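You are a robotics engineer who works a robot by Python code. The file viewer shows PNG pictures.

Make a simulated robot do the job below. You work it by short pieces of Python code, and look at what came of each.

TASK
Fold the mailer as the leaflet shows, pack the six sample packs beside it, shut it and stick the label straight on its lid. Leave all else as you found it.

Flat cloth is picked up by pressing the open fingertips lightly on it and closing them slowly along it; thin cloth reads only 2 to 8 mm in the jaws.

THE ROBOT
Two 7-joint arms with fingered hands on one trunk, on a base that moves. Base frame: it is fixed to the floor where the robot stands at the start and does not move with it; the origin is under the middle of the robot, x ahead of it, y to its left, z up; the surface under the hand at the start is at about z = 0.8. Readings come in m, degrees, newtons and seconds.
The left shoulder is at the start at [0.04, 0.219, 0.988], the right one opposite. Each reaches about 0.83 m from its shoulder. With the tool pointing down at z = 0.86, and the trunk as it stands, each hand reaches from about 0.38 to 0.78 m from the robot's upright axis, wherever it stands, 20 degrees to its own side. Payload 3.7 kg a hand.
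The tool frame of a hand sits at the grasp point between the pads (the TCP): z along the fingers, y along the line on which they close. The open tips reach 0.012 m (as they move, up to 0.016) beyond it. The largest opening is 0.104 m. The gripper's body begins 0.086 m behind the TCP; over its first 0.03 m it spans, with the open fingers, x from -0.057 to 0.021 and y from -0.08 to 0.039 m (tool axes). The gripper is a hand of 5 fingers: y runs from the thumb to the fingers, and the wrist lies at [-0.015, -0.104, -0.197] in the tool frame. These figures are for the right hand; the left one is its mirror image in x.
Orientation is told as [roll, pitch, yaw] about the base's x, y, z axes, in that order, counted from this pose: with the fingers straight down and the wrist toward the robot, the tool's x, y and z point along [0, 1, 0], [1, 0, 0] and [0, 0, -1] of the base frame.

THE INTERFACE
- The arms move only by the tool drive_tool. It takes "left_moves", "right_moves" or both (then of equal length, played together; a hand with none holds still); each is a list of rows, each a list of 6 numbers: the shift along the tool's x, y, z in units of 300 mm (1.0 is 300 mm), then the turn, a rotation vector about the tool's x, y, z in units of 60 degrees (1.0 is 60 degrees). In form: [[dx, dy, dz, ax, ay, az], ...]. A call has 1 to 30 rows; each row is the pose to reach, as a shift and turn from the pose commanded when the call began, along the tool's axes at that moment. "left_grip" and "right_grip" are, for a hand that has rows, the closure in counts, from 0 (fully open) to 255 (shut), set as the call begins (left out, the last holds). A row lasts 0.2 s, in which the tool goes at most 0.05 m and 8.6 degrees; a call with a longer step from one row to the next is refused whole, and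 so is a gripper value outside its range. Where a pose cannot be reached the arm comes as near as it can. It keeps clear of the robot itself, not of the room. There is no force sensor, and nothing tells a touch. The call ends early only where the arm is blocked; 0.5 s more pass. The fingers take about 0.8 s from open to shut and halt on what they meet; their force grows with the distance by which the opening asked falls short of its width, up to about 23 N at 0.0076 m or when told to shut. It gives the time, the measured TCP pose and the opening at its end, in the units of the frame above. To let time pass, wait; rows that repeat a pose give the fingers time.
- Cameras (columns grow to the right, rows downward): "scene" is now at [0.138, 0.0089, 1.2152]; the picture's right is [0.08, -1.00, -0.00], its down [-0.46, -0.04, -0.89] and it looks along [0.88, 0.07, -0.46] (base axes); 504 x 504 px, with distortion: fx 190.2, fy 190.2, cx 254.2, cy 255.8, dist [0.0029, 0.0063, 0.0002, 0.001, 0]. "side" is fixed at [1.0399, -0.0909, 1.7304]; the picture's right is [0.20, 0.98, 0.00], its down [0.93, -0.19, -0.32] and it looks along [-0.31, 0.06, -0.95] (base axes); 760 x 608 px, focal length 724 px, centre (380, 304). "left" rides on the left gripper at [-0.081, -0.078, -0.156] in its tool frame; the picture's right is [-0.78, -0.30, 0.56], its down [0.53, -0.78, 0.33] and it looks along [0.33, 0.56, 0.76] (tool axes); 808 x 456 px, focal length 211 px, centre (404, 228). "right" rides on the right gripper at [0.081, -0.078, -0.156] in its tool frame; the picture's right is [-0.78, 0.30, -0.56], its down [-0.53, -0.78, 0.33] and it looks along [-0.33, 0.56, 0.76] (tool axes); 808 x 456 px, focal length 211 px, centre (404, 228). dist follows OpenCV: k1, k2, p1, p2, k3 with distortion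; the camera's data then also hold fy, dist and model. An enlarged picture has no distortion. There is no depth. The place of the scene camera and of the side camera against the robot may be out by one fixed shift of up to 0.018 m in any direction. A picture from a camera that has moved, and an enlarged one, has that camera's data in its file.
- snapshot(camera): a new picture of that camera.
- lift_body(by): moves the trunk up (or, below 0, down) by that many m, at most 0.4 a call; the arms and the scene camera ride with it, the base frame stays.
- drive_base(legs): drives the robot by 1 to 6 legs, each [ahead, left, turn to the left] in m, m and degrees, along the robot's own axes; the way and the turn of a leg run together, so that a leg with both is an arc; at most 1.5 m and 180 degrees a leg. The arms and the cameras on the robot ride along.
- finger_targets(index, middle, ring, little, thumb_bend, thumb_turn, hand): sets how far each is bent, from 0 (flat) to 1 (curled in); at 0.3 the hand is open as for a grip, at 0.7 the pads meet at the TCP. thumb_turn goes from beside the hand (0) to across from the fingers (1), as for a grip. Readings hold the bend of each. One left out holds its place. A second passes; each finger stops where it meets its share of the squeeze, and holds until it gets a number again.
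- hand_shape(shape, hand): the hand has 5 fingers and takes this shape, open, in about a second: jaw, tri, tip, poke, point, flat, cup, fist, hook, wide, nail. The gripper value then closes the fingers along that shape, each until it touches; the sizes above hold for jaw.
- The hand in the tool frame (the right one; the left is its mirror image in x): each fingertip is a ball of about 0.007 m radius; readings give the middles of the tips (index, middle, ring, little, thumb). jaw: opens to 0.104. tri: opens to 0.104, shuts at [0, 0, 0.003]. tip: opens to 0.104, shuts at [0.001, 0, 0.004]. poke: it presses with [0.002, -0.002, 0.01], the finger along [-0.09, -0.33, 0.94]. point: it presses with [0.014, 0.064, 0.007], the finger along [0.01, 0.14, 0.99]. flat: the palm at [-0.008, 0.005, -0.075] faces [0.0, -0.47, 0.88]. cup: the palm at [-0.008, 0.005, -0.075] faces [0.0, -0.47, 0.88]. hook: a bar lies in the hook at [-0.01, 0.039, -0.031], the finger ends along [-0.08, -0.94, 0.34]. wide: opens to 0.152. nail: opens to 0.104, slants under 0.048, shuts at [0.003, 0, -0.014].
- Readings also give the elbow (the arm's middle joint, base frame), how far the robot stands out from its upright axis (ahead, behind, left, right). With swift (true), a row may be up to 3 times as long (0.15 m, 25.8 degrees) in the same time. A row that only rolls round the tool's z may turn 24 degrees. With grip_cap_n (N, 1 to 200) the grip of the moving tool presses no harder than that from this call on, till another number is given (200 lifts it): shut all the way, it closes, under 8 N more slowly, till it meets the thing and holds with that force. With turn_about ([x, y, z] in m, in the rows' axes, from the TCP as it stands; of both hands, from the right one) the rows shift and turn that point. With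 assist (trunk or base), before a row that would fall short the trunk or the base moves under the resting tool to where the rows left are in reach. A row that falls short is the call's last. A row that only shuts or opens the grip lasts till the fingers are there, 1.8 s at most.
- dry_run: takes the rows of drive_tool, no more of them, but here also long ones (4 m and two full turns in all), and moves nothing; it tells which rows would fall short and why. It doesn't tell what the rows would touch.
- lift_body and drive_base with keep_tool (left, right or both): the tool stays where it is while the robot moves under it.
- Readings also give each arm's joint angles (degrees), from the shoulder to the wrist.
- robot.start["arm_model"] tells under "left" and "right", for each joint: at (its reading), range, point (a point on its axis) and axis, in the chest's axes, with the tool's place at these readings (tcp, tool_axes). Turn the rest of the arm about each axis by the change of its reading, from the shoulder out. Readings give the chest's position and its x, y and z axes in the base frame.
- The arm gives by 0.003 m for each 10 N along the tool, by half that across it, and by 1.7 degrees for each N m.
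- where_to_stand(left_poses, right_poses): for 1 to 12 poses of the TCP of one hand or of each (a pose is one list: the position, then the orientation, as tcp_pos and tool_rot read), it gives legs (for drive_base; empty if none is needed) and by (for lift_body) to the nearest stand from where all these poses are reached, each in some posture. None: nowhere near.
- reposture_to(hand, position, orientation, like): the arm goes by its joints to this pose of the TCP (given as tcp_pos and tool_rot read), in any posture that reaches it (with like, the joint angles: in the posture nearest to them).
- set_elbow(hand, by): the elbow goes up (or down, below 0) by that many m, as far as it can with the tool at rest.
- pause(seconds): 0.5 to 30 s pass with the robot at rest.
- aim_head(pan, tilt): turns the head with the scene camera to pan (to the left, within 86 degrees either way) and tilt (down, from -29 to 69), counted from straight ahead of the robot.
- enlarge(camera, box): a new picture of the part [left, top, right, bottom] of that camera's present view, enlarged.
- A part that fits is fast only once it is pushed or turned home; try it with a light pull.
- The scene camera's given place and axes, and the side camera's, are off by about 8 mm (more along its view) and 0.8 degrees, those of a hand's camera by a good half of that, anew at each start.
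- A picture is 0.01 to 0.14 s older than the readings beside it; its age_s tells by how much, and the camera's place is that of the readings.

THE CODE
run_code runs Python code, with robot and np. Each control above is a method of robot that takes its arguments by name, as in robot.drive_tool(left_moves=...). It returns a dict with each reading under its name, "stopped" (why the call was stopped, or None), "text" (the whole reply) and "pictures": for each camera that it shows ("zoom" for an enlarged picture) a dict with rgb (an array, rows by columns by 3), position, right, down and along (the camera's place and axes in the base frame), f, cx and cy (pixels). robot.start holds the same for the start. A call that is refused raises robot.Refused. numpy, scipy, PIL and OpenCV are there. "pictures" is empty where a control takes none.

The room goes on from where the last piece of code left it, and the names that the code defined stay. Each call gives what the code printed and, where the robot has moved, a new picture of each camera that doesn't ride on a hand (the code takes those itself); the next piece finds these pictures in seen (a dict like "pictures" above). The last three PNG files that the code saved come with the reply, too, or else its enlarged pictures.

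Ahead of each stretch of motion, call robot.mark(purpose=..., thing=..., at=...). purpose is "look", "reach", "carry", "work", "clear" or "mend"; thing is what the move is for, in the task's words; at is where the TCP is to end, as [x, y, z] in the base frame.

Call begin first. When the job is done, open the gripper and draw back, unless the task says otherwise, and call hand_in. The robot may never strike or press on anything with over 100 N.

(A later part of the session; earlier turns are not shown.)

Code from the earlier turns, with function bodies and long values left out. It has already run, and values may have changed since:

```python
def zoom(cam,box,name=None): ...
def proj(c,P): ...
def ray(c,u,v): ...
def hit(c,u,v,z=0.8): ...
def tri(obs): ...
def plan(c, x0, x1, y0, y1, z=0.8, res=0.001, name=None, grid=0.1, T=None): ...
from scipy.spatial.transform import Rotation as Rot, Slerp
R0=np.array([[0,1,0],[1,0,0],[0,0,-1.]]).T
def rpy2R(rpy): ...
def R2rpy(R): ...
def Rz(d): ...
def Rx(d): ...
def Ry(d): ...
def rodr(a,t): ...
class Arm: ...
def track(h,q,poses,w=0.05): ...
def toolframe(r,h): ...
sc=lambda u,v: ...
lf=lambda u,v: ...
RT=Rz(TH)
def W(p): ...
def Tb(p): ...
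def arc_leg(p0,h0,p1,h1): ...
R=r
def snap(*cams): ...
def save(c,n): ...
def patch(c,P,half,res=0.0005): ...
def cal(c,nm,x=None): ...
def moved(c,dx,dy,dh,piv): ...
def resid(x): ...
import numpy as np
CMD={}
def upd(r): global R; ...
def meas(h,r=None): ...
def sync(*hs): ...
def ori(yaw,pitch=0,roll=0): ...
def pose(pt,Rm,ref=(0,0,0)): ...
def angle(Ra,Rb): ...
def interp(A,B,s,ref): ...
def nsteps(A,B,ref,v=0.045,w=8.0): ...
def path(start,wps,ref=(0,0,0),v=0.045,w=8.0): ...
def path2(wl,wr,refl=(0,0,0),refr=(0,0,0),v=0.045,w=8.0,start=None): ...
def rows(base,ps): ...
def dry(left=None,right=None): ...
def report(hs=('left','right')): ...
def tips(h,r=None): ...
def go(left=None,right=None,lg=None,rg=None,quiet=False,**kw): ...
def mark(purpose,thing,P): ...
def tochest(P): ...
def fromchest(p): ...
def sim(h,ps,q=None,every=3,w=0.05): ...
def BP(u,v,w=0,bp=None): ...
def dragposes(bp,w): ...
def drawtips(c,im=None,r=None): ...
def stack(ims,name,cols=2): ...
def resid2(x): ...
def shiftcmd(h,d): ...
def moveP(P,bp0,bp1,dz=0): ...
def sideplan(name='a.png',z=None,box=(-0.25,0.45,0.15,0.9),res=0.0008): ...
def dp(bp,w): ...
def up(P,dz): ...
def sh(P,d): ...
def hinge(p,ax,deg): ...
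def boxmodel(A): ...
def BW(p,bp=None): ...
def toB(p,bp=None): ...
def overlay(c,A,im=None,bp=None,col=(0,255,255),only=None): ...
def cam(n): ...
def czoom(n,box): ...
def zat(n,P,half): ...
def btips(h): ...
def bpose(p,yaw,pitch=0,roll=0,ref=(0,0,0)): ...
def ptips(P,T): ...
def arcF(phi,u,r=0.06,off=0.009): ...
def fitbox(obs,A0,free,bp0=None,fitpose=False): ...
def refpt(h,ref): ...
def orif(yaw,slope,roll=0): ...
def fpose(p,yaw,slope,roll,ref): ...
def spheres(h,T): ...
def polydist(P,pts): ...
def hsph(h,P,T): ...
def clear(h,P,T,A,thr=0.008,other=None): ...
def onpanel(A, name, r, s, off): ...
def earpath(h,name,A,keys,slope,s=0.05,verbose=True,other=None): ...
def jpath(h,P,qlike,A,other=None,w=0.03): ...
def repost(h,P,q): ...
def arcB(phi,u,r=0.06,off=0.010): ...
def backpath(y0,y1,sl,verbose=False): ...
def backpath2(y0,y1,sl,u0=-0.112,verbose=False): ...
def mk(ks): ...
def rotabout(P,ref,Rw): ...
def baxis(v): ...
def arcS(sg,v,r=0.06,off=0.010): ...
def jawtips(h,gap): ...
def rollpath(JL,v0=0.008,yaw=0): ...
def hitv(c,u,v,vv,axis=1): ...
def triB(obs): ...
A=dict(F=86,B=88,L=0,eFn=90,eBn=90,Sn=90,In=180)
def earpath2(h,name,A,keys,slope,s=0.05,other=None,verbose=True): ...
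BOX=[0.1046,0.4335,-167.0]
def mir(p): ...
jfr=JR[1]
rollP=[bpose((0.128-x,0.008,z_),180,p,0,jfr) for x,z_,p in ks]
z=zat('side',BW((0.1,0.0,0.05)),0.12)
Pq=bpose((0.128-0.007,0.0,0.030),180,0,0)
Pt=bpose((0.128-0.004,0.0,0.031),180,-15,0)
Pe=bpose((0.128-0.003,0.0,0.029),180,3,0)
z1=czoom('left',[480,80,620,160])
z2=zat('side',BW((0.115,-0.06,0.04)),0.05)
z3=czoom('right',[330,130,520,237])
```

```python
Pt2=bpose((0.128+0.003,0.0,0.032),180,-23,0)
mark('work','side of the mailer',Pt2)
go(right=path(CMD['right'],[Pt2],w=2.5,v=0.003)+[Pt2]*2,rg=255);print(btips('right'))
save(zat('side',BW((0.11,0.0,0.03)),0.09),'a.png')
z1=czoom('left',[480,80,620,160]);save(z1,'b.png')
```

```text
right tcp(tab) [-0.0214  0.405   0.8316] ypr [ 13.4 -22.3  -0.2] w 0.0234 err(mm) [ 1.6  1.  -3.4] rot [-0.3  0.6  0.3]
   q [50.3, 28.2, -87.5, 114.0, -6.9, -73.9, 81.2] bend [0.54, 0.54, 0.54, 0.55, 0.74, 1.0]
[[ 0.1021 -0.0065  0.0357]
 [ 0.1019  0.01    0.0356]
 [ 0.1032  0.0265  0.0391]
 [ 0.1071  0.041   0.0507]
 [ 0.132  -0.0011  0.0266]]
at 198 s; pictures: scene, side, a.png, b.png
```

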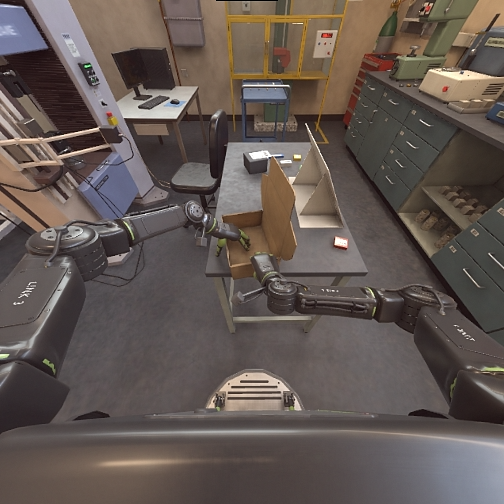

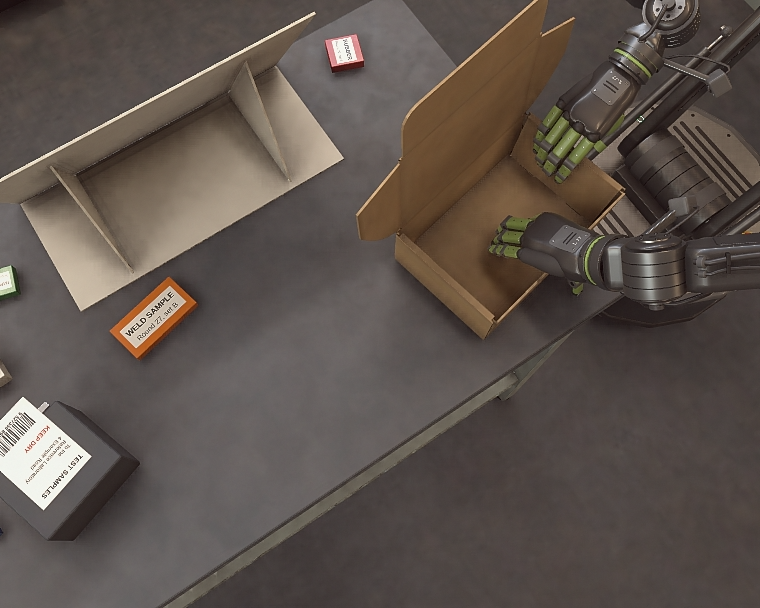

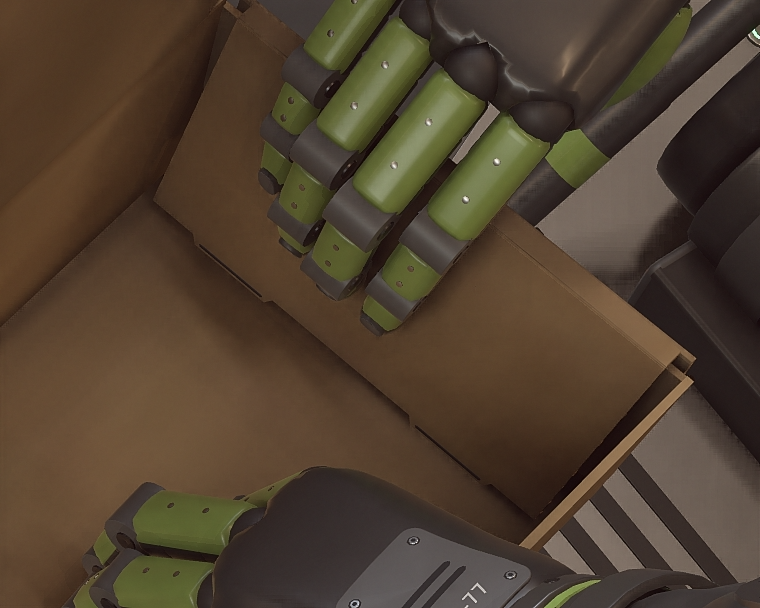

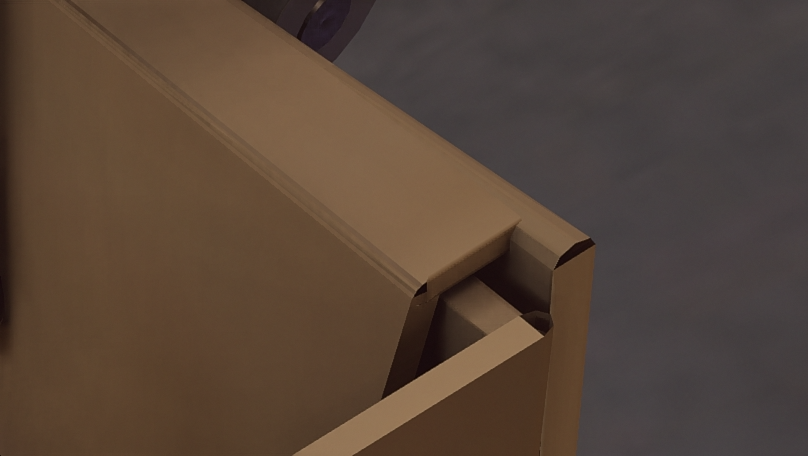

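```python
import inspect
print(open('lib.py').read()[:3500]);print('######');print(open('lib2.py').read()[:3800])
print(A,BOX)
print({k:(np.round(v,3) if isinstance(v,(list,float)) else v) for k,v in R.items() if k not in('pictures','text')})
save(cam('right')['rgb'],'r.png') if False else None
```

```text
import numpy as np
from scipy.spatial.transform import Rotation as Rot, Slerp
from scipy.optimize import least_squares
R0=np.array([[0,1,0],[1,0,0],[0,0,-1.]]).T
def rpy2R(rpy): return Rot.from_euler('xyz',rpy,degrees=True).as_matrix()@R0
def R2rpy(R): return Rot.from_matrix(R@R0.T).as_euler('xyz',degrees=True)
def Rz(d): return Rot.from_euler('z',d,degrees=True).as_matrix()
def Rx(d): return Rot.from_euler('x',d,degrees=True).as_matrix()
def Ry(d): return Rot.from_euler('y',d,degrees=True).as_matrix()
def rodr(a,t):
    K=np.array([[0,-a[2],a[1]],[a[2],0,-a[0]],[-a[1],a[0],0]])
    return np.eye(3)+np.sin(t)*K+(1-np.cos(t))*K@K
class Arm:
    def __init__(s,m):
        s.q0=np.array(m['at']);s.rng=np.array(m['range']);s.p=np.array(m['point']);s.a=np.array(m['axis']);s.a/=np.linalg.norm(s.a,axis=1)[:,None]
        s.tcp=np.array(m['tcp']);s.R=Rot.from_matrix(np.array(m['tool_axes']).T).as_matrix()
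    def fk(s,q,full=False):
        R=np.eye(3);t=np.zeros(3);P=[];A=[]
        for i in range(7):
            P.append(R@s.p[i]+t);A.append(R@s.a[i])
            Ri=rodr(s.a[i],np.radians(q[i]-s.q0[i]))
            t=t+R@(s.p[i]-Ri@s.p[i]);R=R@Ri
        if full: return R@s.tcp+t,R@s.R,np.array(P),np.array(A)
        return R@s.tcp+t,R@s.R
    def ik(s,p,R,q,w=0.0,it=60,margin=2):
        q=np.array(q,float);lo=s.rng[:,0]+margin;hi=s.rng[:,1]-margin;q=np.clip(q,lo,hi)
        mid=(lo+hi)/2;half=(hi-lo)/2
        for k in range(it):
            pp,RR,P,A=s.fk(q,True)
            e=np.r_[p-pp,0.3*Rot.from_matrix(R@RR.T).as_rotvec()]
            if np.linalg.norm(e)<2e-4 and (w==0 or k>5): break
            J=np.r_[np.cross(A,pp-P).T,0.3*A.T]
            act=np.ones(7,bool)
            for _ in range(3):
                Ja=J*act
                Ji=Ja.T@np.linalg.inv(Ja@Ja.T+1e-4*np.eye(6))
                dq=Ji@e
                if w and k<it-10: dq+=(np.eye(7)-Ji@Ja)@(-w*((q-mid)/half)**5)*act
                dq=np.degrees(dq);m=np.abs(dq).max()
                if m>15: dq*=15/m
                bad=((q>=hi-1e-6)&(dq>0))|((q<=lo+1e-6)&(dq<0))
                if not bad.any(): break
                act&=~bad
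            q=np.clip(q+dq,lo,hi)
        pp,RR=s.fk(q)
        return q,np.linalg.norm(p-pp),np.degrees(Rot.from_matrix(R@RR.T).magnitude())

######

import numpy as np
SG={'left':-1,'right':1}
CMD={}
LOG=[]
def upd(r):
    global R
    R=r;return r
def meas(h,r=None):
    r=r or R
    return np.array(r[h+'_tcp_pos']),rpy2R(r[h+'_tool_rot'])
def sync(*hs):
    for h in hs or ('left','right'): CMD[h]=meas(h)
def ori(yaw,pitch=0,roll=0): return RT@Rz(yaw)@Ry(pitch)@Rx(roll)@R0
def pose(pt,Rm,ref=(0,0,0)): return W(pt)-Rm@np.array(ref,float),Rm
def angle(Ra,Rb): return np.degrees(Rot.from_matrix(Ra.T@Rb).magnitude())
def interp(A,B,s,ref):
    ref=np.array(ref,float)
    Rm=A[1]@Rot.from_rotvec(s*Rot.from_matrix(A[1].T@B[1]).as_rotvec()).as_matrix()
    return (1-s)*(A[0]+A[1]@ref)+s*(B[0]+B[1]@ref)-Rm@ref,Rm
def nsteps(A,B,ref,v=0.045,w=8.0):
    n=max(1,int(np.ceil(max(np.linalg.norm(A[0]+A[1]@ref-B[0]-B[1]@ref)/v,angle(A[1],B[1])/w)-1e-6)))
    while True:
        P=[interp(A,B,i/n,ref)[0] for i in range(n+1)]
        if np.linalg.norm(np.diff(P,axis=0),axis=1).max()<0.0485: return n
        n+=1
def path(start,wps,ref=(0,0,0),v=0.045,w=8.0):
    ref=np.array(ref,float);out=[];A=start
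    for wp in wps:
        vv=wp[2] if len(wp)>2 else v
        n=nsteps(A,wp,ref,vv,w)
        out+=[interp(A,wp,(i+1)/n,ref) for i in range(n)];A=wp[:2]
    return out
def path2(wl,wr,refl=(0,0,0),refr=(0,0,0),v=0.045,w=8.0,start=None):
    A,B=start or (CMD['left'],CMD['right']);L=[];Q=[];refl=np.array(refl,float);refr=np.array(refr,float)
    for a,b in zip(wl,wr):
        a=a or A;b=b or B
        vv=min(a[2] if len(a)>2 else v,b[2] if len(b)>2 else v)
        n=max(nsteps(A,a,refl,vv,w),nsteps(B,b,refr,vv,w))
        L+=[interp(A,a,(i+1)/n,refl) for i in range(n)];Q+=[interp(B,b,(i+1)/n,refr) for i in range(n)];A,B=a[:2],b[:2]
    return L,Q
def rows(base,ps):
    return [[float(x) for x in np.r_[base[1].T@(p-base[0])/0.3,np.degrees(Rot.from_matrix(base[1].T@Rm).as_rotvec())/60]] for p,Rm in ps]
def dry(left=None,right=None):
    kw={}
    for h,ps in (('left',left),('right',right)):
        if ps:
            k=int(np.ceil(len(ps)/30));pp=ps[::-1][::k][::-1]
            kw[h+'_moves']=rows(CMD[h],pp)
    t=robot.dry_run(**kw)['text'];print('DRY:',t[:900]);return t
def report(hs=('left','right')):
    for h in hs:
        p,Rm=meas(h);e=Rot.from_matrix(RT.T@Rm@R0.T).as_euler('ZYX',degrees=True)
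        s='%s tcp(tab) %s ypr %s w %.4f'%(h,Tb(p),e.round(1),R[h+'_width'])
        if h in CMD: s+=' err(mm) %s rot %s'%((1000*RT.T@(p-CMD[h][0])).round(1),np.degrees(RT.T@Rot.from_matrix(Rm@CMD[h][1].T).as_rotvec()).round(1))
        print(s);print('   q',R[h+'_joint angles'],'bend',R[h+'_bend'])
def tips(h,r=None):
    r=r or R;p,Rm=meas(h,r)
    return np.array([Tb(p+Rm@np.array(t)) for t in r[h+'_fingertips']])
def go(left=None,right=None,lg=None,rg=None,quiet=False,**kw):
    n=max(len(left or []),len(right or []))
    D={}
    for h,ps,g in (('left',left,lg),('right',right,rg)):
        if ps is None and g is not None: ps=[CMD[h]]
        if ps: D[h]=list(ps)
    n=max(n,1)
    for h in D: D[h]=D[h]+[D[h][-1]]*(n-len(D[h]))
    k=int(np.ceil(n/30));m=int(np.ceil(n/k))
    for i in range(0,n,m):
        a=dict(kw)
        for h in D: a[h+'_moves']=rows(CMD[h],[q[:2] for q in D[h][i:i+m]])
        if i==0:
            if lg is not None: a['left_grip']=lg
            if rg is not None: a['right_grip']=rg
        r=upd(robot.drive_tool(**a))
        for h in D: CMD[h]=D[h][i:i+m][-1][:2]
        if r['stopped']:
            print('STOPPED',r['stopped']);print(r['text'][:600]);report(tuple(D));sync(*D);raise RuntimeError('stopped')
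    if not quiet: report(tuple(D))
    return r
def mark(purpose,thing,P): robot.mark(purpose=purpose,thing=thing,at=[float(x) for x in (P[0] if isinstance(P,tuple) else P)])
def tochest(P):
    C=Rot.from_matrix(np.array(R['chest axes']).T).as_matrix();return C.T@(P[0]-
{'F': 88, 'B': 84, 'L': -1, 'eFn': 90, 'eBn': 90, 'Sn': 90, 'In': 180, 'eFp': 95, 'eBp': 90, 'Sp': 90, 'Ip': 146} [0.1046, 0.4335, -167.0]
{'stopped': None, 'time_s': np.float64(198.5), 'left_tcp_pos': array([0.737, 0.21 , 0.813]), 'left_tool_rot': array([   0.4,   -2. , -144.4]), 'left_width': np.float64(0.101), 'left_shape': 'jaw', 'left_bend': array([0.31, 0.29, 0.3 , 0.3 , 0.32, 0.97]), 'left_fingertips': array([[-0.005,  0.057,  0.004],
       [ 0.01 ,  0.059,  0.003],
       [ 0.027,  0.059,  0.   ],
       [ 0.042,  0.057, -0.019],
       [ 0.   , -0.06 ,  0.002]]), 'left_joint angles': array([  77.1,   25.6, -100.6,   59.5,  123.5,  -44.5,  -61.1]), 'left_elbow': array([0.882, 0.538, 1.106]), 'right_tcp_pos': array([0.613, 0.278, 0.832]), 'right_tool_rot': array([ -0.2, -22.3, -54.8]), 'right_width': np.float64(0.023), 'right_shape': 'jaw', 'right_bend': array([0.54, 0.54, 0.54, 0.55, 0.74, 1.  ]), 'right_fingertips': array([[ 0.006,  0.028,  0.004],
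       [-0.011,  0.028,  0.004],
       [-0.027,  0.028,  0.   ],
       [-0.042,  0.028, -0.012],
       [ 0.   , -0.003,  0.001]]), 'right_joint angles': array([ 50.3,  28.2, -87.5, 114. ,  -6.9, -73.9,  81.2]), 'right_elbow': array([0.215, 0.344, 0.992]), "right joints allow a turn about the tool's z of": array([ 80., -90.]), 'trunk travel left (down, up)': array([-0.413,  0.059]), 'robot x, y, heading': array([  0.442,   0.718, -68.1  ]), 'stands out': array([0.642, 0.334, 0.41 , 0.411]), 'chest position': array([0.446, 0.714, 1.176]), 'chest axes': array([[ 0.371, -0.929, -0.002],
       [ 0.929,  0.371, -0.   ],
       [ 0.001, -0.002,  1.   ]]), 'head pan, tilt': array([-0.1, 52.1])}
at 198 s; pictures: none, as the robot has not moved
```

```python
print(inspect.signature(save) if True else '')
from PIL import Image
c1=cam('left');c2=cam('right');c3=zat('side',BW((0.05,0,0.03)),0.17);c4=zat('scene',BW((0.05,0,0.03)),0.2)
Image.fromarray(np.vstack([c1['rgb'],c2['rgb']])).save('h.png');Image.fromarray(c3['rgb']).save('s.png');Image.fromarray(c4['rgb']).save('c.png')
print(btips('right').round(4));print(btips('left').round(4));report()
```

```text
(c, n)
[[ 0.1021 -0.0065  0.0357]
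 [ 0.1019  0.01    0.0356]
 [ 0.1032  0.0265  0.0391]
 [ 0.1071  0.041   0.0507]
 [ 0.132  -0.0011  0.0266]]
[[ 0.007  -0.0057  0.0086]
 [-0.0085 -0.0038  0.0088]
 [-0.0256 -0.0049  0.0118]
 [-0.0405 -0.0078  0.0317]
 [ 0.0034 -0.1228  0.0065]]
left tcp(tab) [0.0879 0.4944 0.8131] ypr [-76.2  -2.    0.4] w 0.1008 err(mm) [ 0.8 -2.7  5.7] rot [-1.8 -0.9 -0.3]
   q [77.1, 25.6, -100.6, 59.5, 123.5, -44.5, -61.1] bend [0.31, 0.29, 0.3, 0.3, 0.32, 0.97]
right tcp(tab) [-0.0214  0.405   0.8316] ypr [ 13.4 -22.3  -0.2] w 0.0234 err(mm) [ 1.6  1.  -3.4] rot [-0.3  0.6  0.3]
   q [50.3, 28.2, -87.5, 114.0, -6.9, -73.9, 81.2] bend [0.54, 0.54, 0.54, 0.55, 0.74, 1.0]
at 198 s; pictures: h.png, s.png, c.png
```

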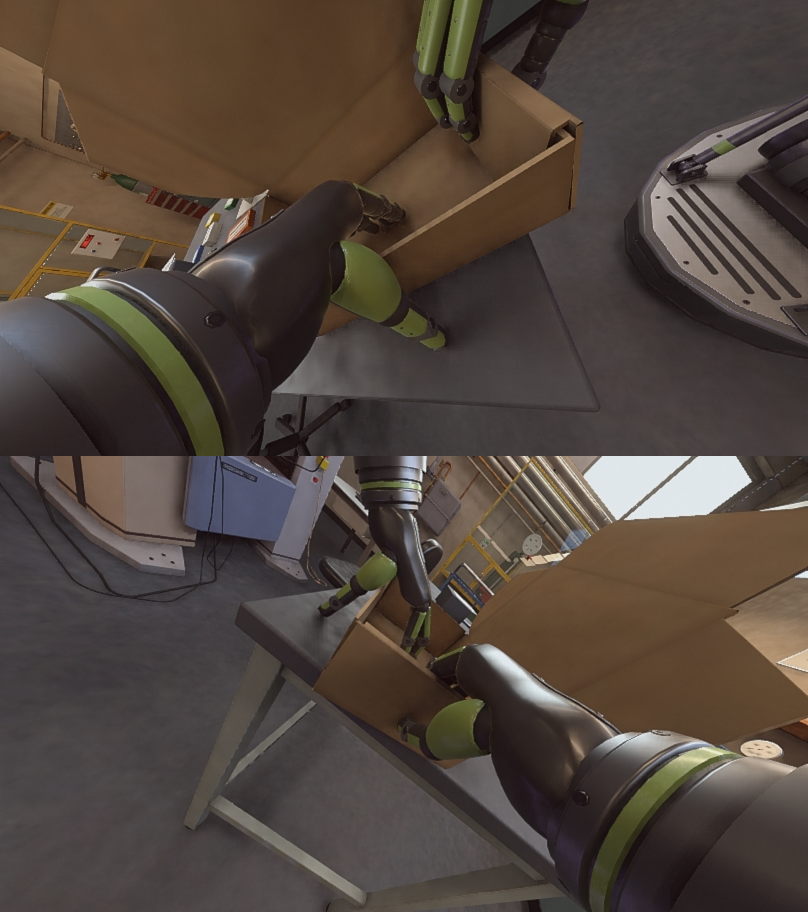

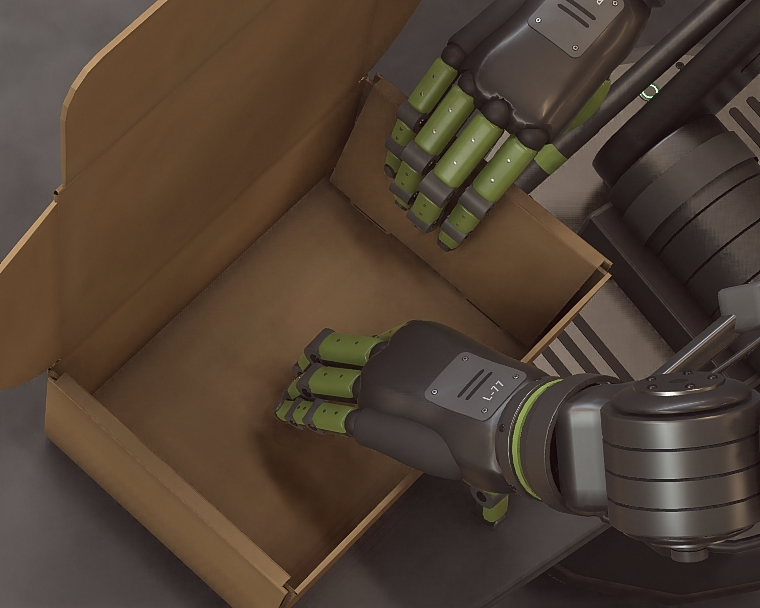

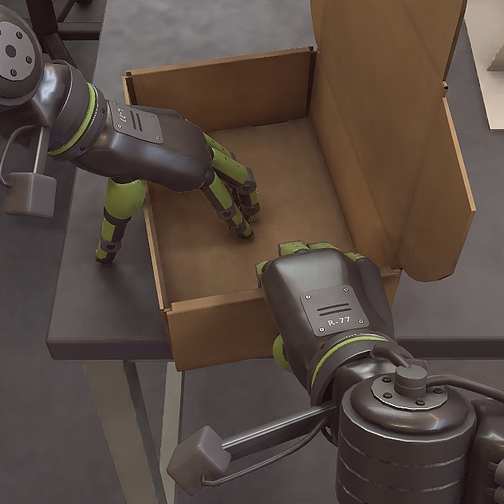

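```python
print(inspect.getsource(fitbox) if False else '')
A.update(Ip=162,Sp=90)
c3=zat('side',BW((0.10,0,0.04)),0.11)
im=overlay(c3,A,only=['base','F','B','Sp','Ip','Sn'])
Image.fromarray(np.hstack([c3['rgb'],im])).save('s.png')
c1=czoom('left',[400,20,640,230])
im=overlay(c1,A,only=['base','F','B','Sp','Ip','Sn'])
Image.fromarray(np.vstack([c1['rgb'],im])).save('h.png')
c2=czoom('right',[290,130,530,330])
im=overlay(c2,A,only=['base','F','B','Sp','Ip','Sn'])
Image.fromarray(np.vstack([c2['rgb'],im])).save('c.png')
```

```text
at 198 s; pictures: s.png, h.png, c.png
```

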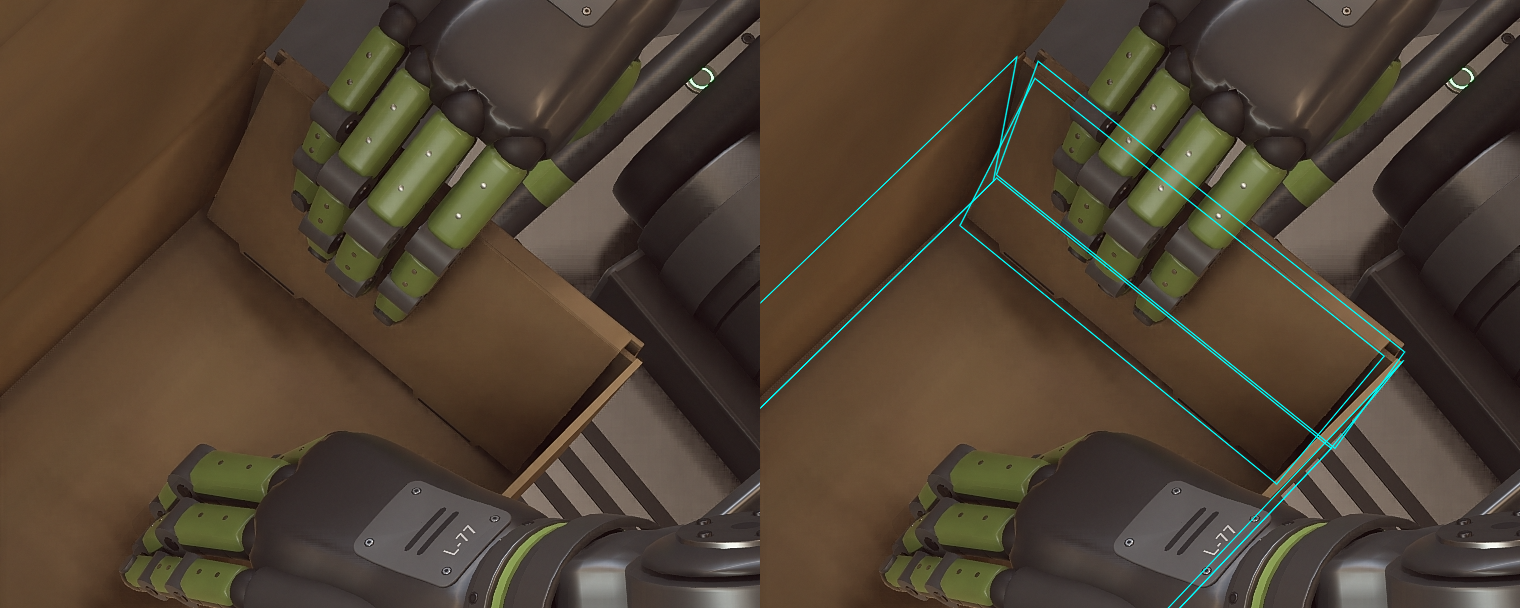

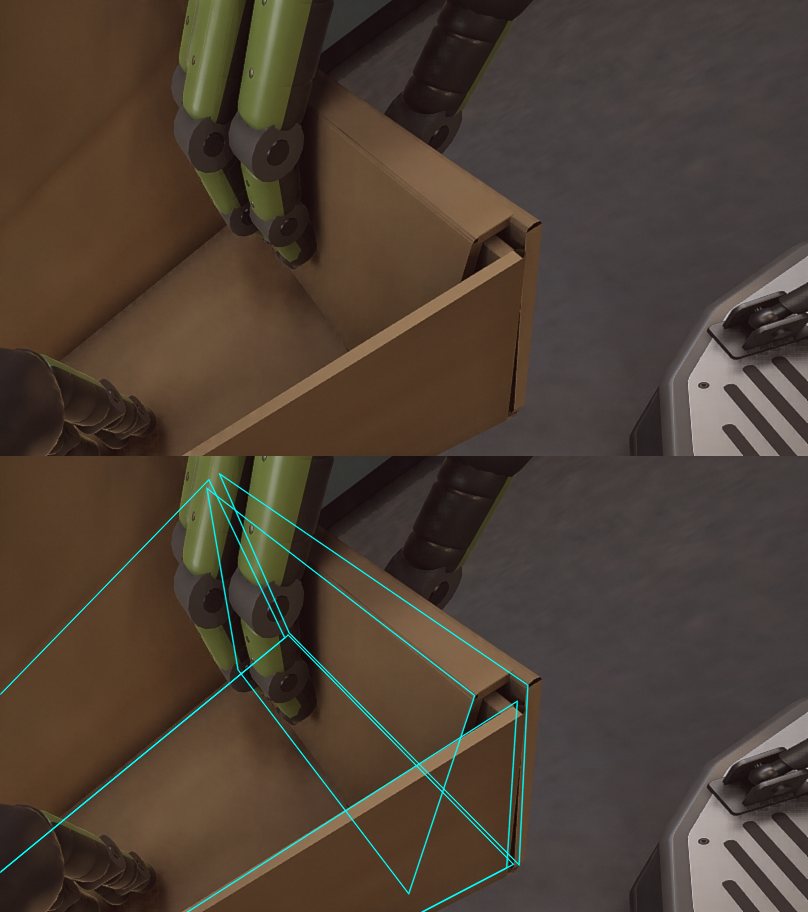

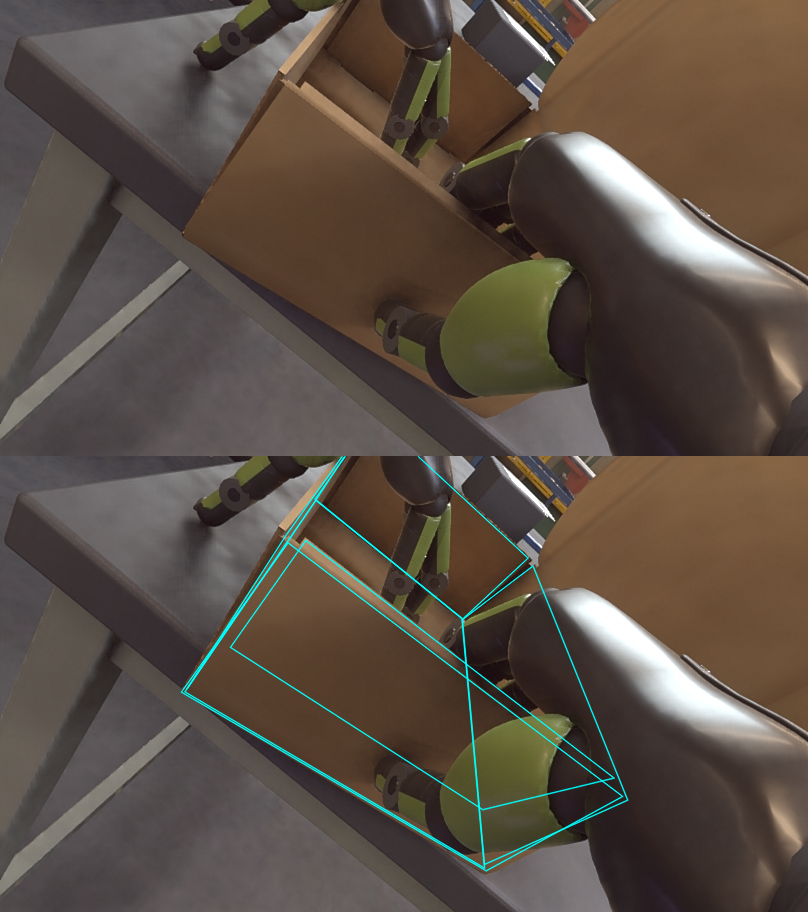

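```python
P1=bpose((0.114,0,0.017),180,-6,0)
P2=bpose((0.120,0,0.018),180,-9,0)
print(clear('right',P1,[[0.006,0.024,0.004],[-0.011,0.024,0.004],[-0.027,0.024,0],[-0.042,0.024,-0.012],[0,-0.024,0.002]],A))
mark('work','mailer inner flap',P2)
go(right=path(CMD['right'],[P1],v=0.012,w=6),rg=172)
print(btips('right').round(4))
go(right=path(CMD['right'],[P2],v=0.002,w=1)+[P2]*3,rg=255)
print(btips('right').round(4))
```

```text
base:thT 6,idxT 7,midT 7 | eBp:palm 3,thT 4,th 7 | Sp:thT -0,th 2,palm 4 | Ip:palm -1,idxT 1,midT 1,ringT 2
right tcp(tab) [-0.0081  0.4105  0.8217] ypr [13.3 -5.9  0.2] w 0.0340 err(mm) [-1.7  2.6  1.7] rot [0.2 0.1 0.3]
   q [56.7, 23.9, -83.1, 104.8, 18.7, -73.9, 71.3] bend [0.5, 0.5, 0.55, 0.57, 0.66, 1.0]
[[ 0.0816 -0.0094  0.018 ]
 [ 0.0817  0.0074  0.0182]
 [ 0.0876  0.0252  0.0208]
 [ 0.0893  0.0382  0.0334]
 [ 0.1287 -0.0031  0.015 ]]
right tcp(tab) [-0.0097  0.4069  0.8215] ypr [13.2 -8.9 -0.3] w 0.0239 err(mm) [2.6 0.4 0.5] rot [-0.3  0.   0.2]
   q [55.9, 24.9, -84.7, 107.2, 14.0, -74.2, 74.1] bend [0.59, 0.59, 0.6, 0.62, 0.64, 1.0]
[[ 0.0965 -0.0061  0.0179]
 [ 0.0949  0.0109  0.0196]
 [ 0.0969  0.0278  0.0224]
 [ 0.0993  0.0414  0.0343]
 [ 0.1273  0.0005  0.0163]]
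at 201 s; pictures: scene, side
```

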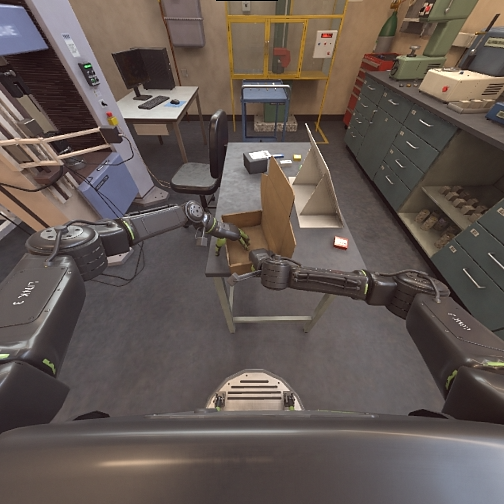

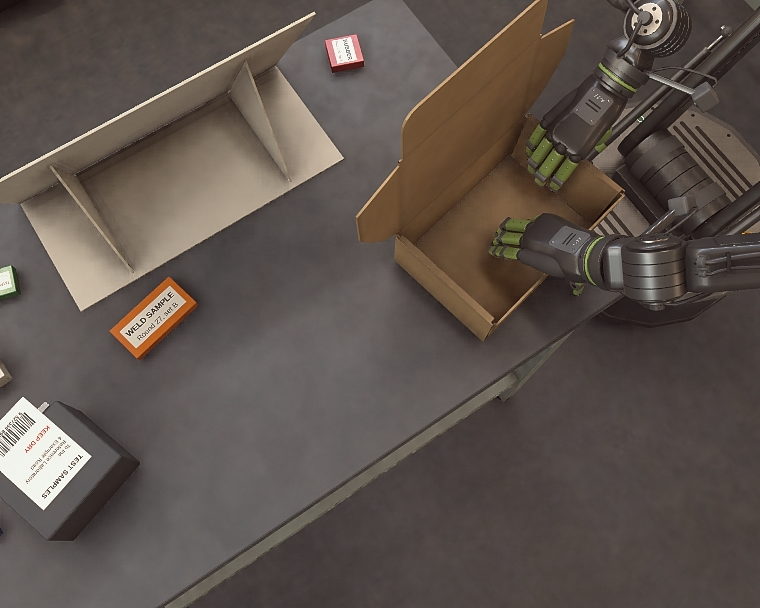

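```python
A.update(Ip=166)
c3=zat('side',BW((0.10,0,0.04)),0.11)
im=overlay(c3,A,only=['base','F','B','Sp','Ip','Sn'])
Image.fromarray(np.hstack([c3['rgb'],im])).save('s.png')
c1=czoom('left',[400,20,640,230])
c2=czoom('right',[290,130,530,330])
Image.fromarray(np.vstack([c1['rgb'],c2['rgb']])).save('c.png')
report()
```

```text
left tcp(tab) [0.0888 0.4949 0.8128] ypr [-75.8  -1.7   0.5] w 0.0967 err(mm) [ 1.7 -2.3  5.4] rot [-1.5 -0.9  0.1]
   q [77.3, 25.6, -100.8, 59.5, 123.3, -44.1, -60.5] bend [0.31, 0.31, 0.3, 0.3, 0.35, 0.97]
right tcp(tab) [-0.0097  0.4069  0.8215] ypr [13.2 -8.9 -0.3] w 0.0239 err(mm) [2.6 0.4 0.5] rot [-0.3  0.   0.2]
   q [55.9, 24.9, -84.7, 107.2, 14.0, -74.2, 74.1] bend [0.59, 0.59, 0.6, 0.62, 0.64, 1.0]
at 204 s; pictures: s.png, c.png
```

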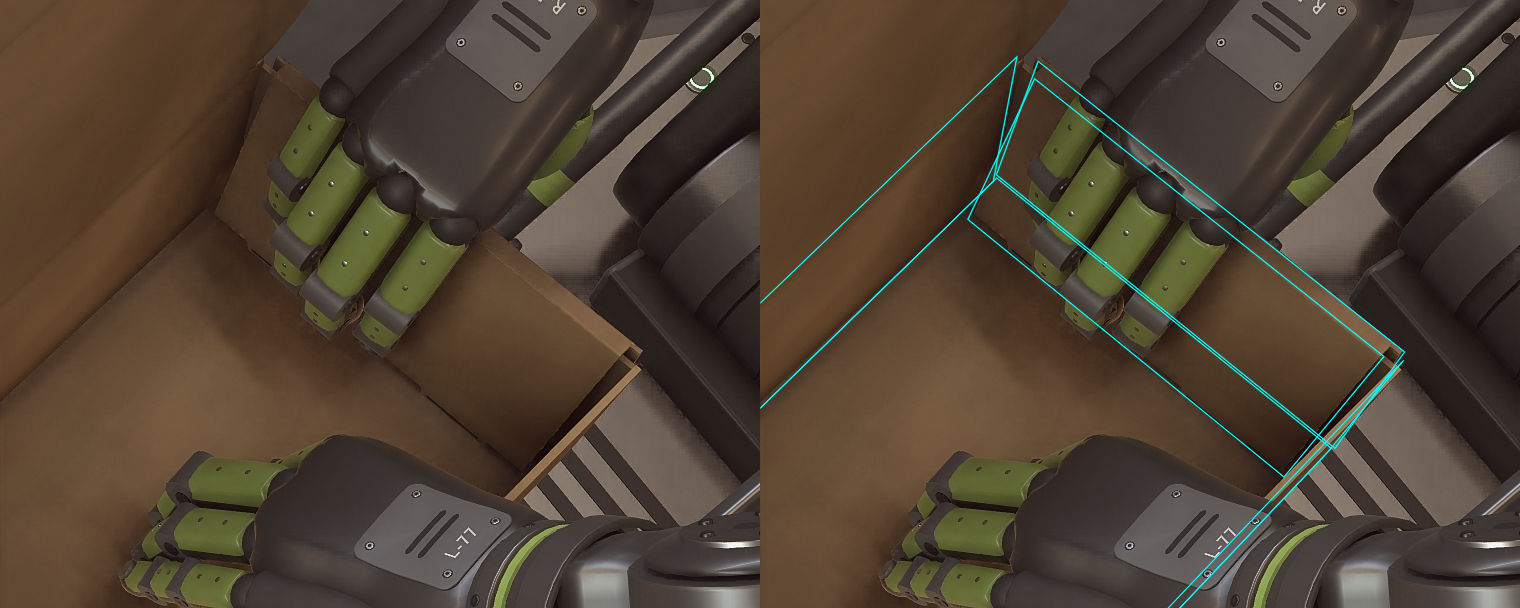

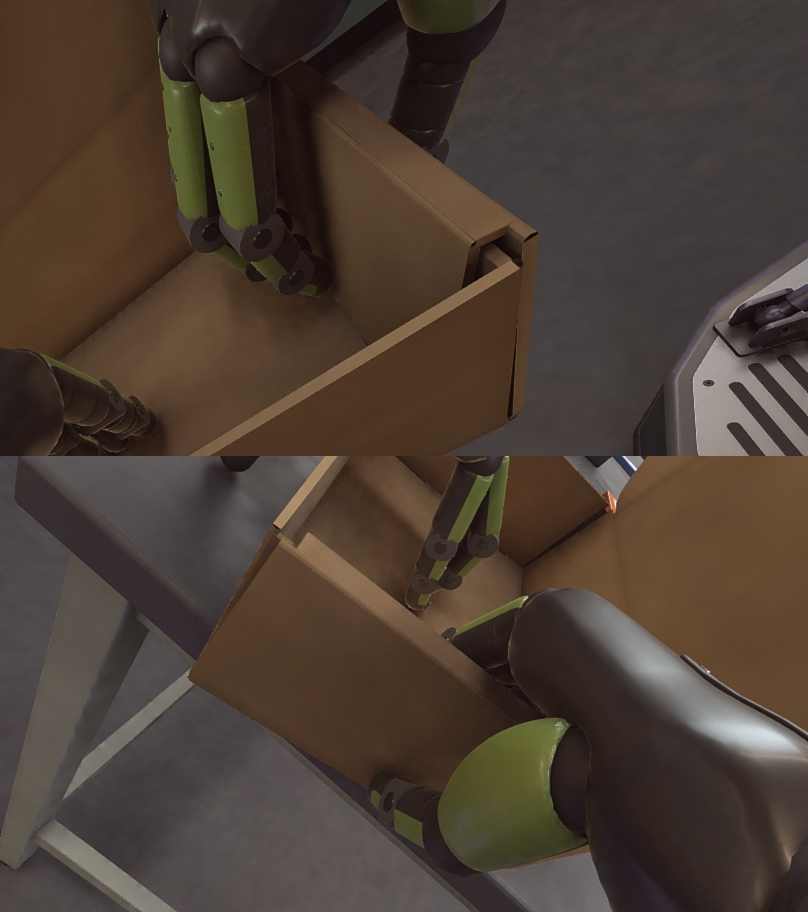

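```python
th=np.array(R['right_fingertips'][4]);print(th)
P0=CMD['right']
P1=rotabout(P0,th,RT@Rz(BOX[2]+180)@Ry(-12)@Rz(-BOX[2]-180)@RT.T)
print(toB(Tb(P1[0])),Rot.from_matrix(RT.T@P1[1]@R0.T).as_euler('ZYX',degrees=True))
mark('work','mailer inner flap',P1)
go(right=path(P0,[P1],ref=th,w=3)+[P1]*2,rg=255)
print(btips('right').round(4))
c1=czoom('left',[400,20,640,230])
c2=czoom('right',[290,130,530,330])
Image.fromarray(np.vstack([c1['rgb'],c2['rgb']])).save('c.png')
```

```text
[-0.0002 -0.0102  0.0006]
[ 0.1207 -0.      0.02  ] [ 13. -21.  -0.]
right tcp(tab) [-0.0139  0.4059  0.8221] ypr [ 13.3 -19.6   0.1] w 0.0172 err(mm) [-0.9 -0.5 -0.9] rot [-0.2  1.4  0.3]
   q [52.1, 27.1, -87.8, 110.8, -2.5, -72.4, 80.8] bend [0.63, 0.63, 0.64, 0.63, 0.66, 1.0]
[[ 0.1043 -0.0066  0.0223]
 [ 0.1047  0.0108  0.0218]
 [ 0.1062  0.0269  0.0253]
 [ 0.1078  0.0412  0.0376]
 [ 0.1309 -0.0009  0.0142]]
at 206 s; pictures: scene, side, c.png
```

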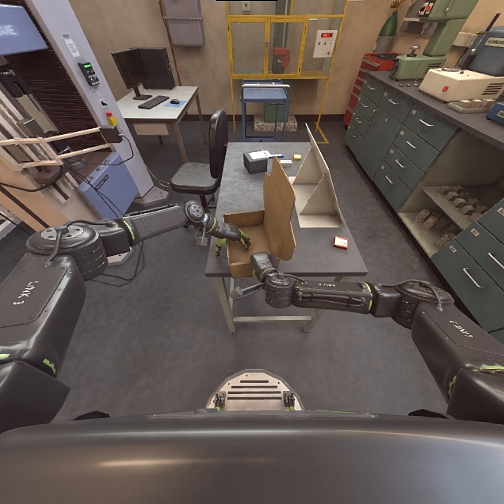

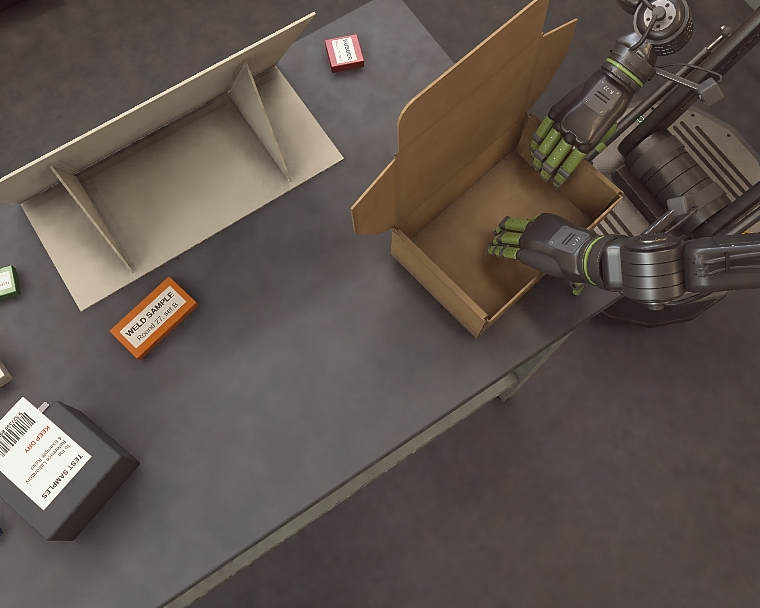

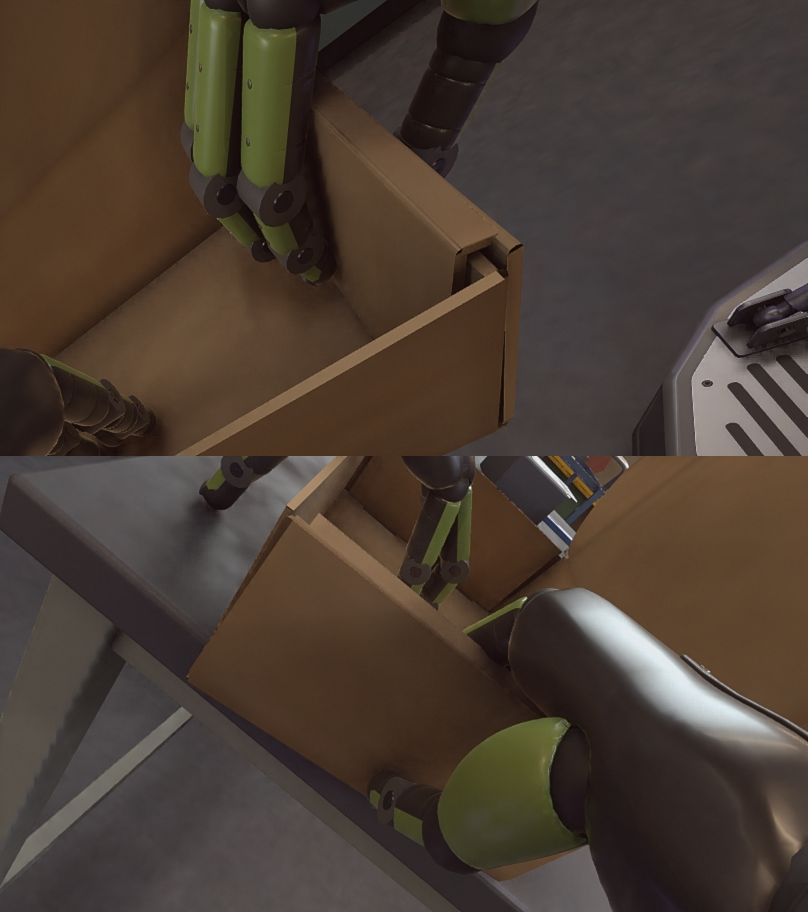

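```python
A.update(Ip=174)
c3=zat('side',BW((0.0,0,0.04)),0.17)
im=overlay(c3,A,only=['base','F','B','Sp','Ip','Sn'])
Image.fromarray(np.hstack([c3['rgb'],im])).save('s.png')
c4=zat('side',BW((0.11,-0.03,0.03)),0.07)
Image.fromarray(c4['rgb']).save('c.png')
report()
```

```text
left tcp(tab) [0.0886 0.4945 0.8122] ypr [-75.8  -1.8   0.3] w 0.0968 err(mm) [ 1.4 -2.7  4.8] rot [-1.7 -0.7  0.1]
   q [77.3, 25.5, -100.8, 59.5, 123.2, -44.3, -60.5] bend [0.31, 0.28, 0.3, 0.3, 0.35, 0.97]
right tcp(tab) [-0.0139  0.4059  0.8221] ypr [ 13.3 -19.6   0.1] w 0.0172 err(mm) [-0.9 -0.5 -0.9] rot [-0.2  1.4  0.3]
   q [52.1, 27.1, -87.8, 110.8, -2.5, -72.4, 80.8] bend [0.63, 0.63, 0.64, 0.63, 0.66, 1.0]
at 209 s; pictures: s.png, c.png
```

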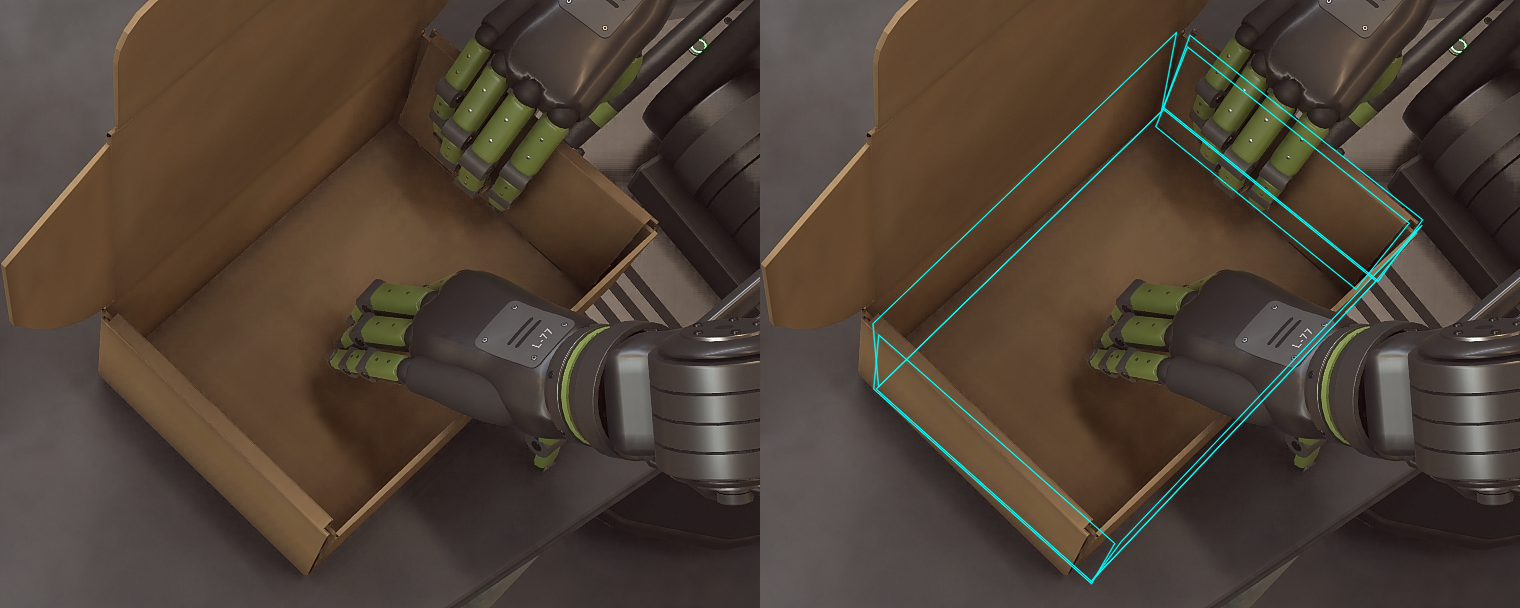

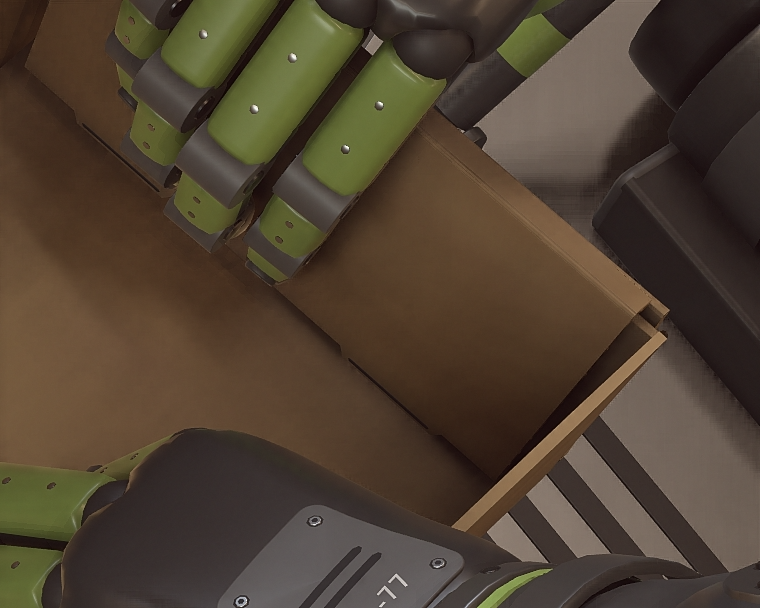

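```python
P0=CMD['right']
P1=rotabout(P0,np.array(R['right_fingertips'][4]),RT@Rz(BOX[2]+180)@Ry(-4)@Rz(-BOX[2]-180)@RT.T)
P1=(P1[0]+BW((0.003,0,0.0015))-BW((0,0,0)),P1[1])
mark('work','mailer inner flap',P1)
go(right=path(P0,[P1],w=2)+[P1]*3,rg=255)
print(btips('right').round(4))
c4=zat('side',BW((0.11,-0.03,0.03)),0.07)
c1=czoom('left',[400,20,640,230])
Image.fromarray(c4['rgb']).save('c.png');Image.fromarray(c1['rgb']).save('h.png')
```

```text
right tcp(tab) [-0.0158  0.4054  0.8243] ypr [ 13.1 -22.7  -0.1] w 0.0174 err(mm) [ 0.5 -0.2 -0.9] rot [-0.6  2.2  0.1]
   q [50.5, 27.6, -88.3, 111.7, -7.7, -72.7, 82.5] bend [0.64, 0.64, 0.64, 0.62, 0.66, 1.0]
[[ 0.1078 -0.0056  0.0249]
 [ 0.1075  0.0108  0.0245]
 [ 0.1089  0.027   0.0273]
 [ 0.1102  0.0425  0.0414]
 [ 0.1327  0.0005  0.015 ]]
at 210 s; pictures: scene, side, c.png, h.png
```

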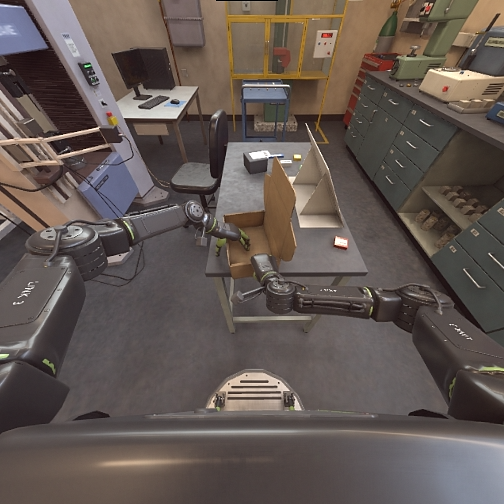

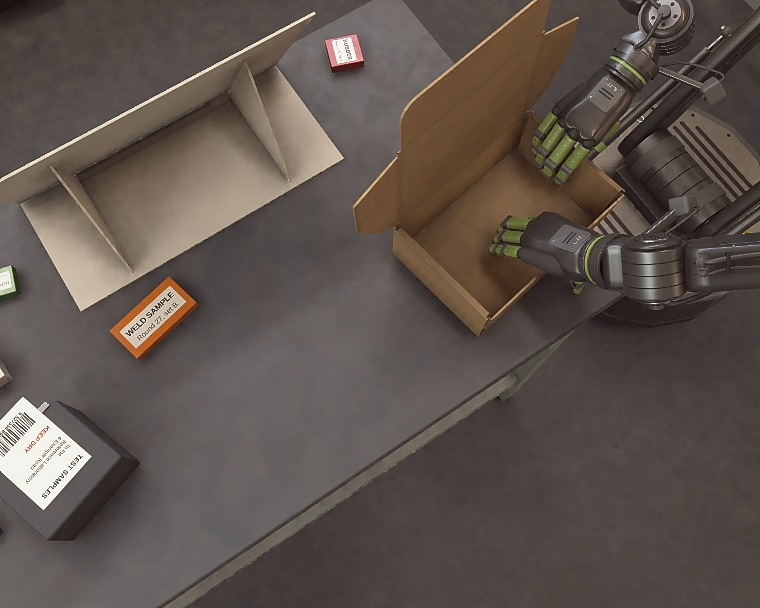

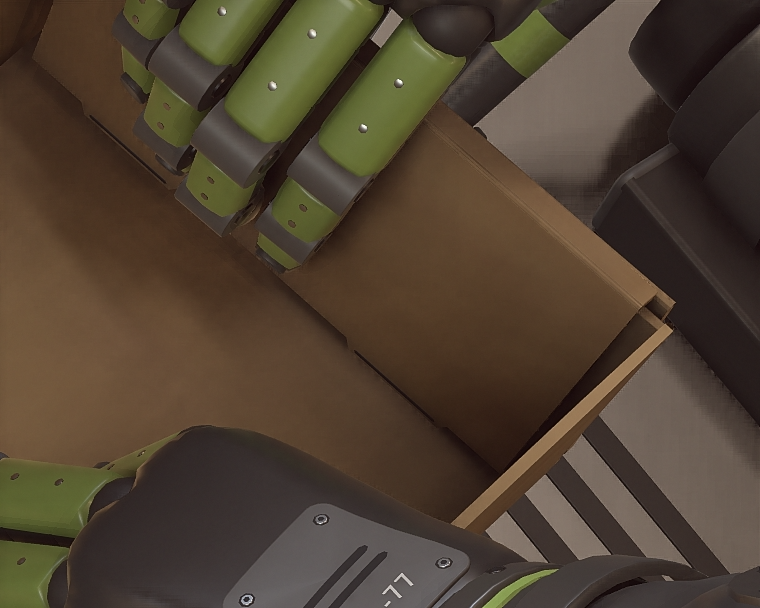

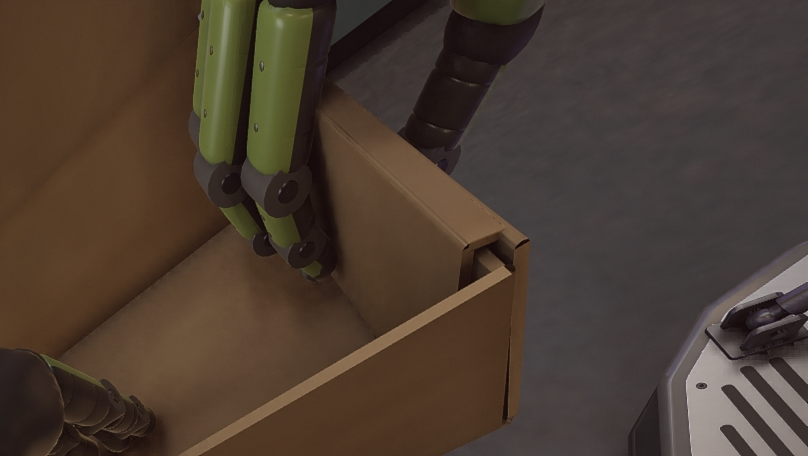

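```python
P0=CMD['right'];ft=np.array(R['right_fingertips'][1])
P1=rotabout(P0,ft,RT@Rz(BOX[2]+180)@Ry(14)@Rz(-BOX[2]-180)@RT.T)
mark('work','mailer inner flap',P1)
go(right=path(P0,[P1],ref=ft,w=4)+[P1]*2,rg=255)
print(btips('right').round(4))
c4=zat('side',BW((0.11,-0.03,0.03)),0.07)
c1=czoom('left',[400,20,640,230])
Image.fromarray(c4['rgb']).save('c.png');Image.fromarray(c1['rgb']).save('h.png')
```

```text
right tcp(tab) [-0.0169  0.4058  0.8266] ypr [ 13.1 -10.9  -0.1] w 0.0108 err(mm) [-0.2  0.3 -2.5] rot [-0.1  0.1  0.1]
   q [54.9, 25.8, -84.4, 109.8, 11.0, -75.2, 74.9] bend [0.65, 0.65, 0.65, 0.65, 0.73, 1.0]
[[ 0.1093 -0.0054  0.0222]
 [ 0.11    0.0099  0.0239]
 [ 0.1115  0.0281  0.0256]
 [ 0.1101  0.043   0.0392]
 [ 0.1287  0.0003  0.0217]]
at 212 s; pictures: scene, side, c.png, h.png
```

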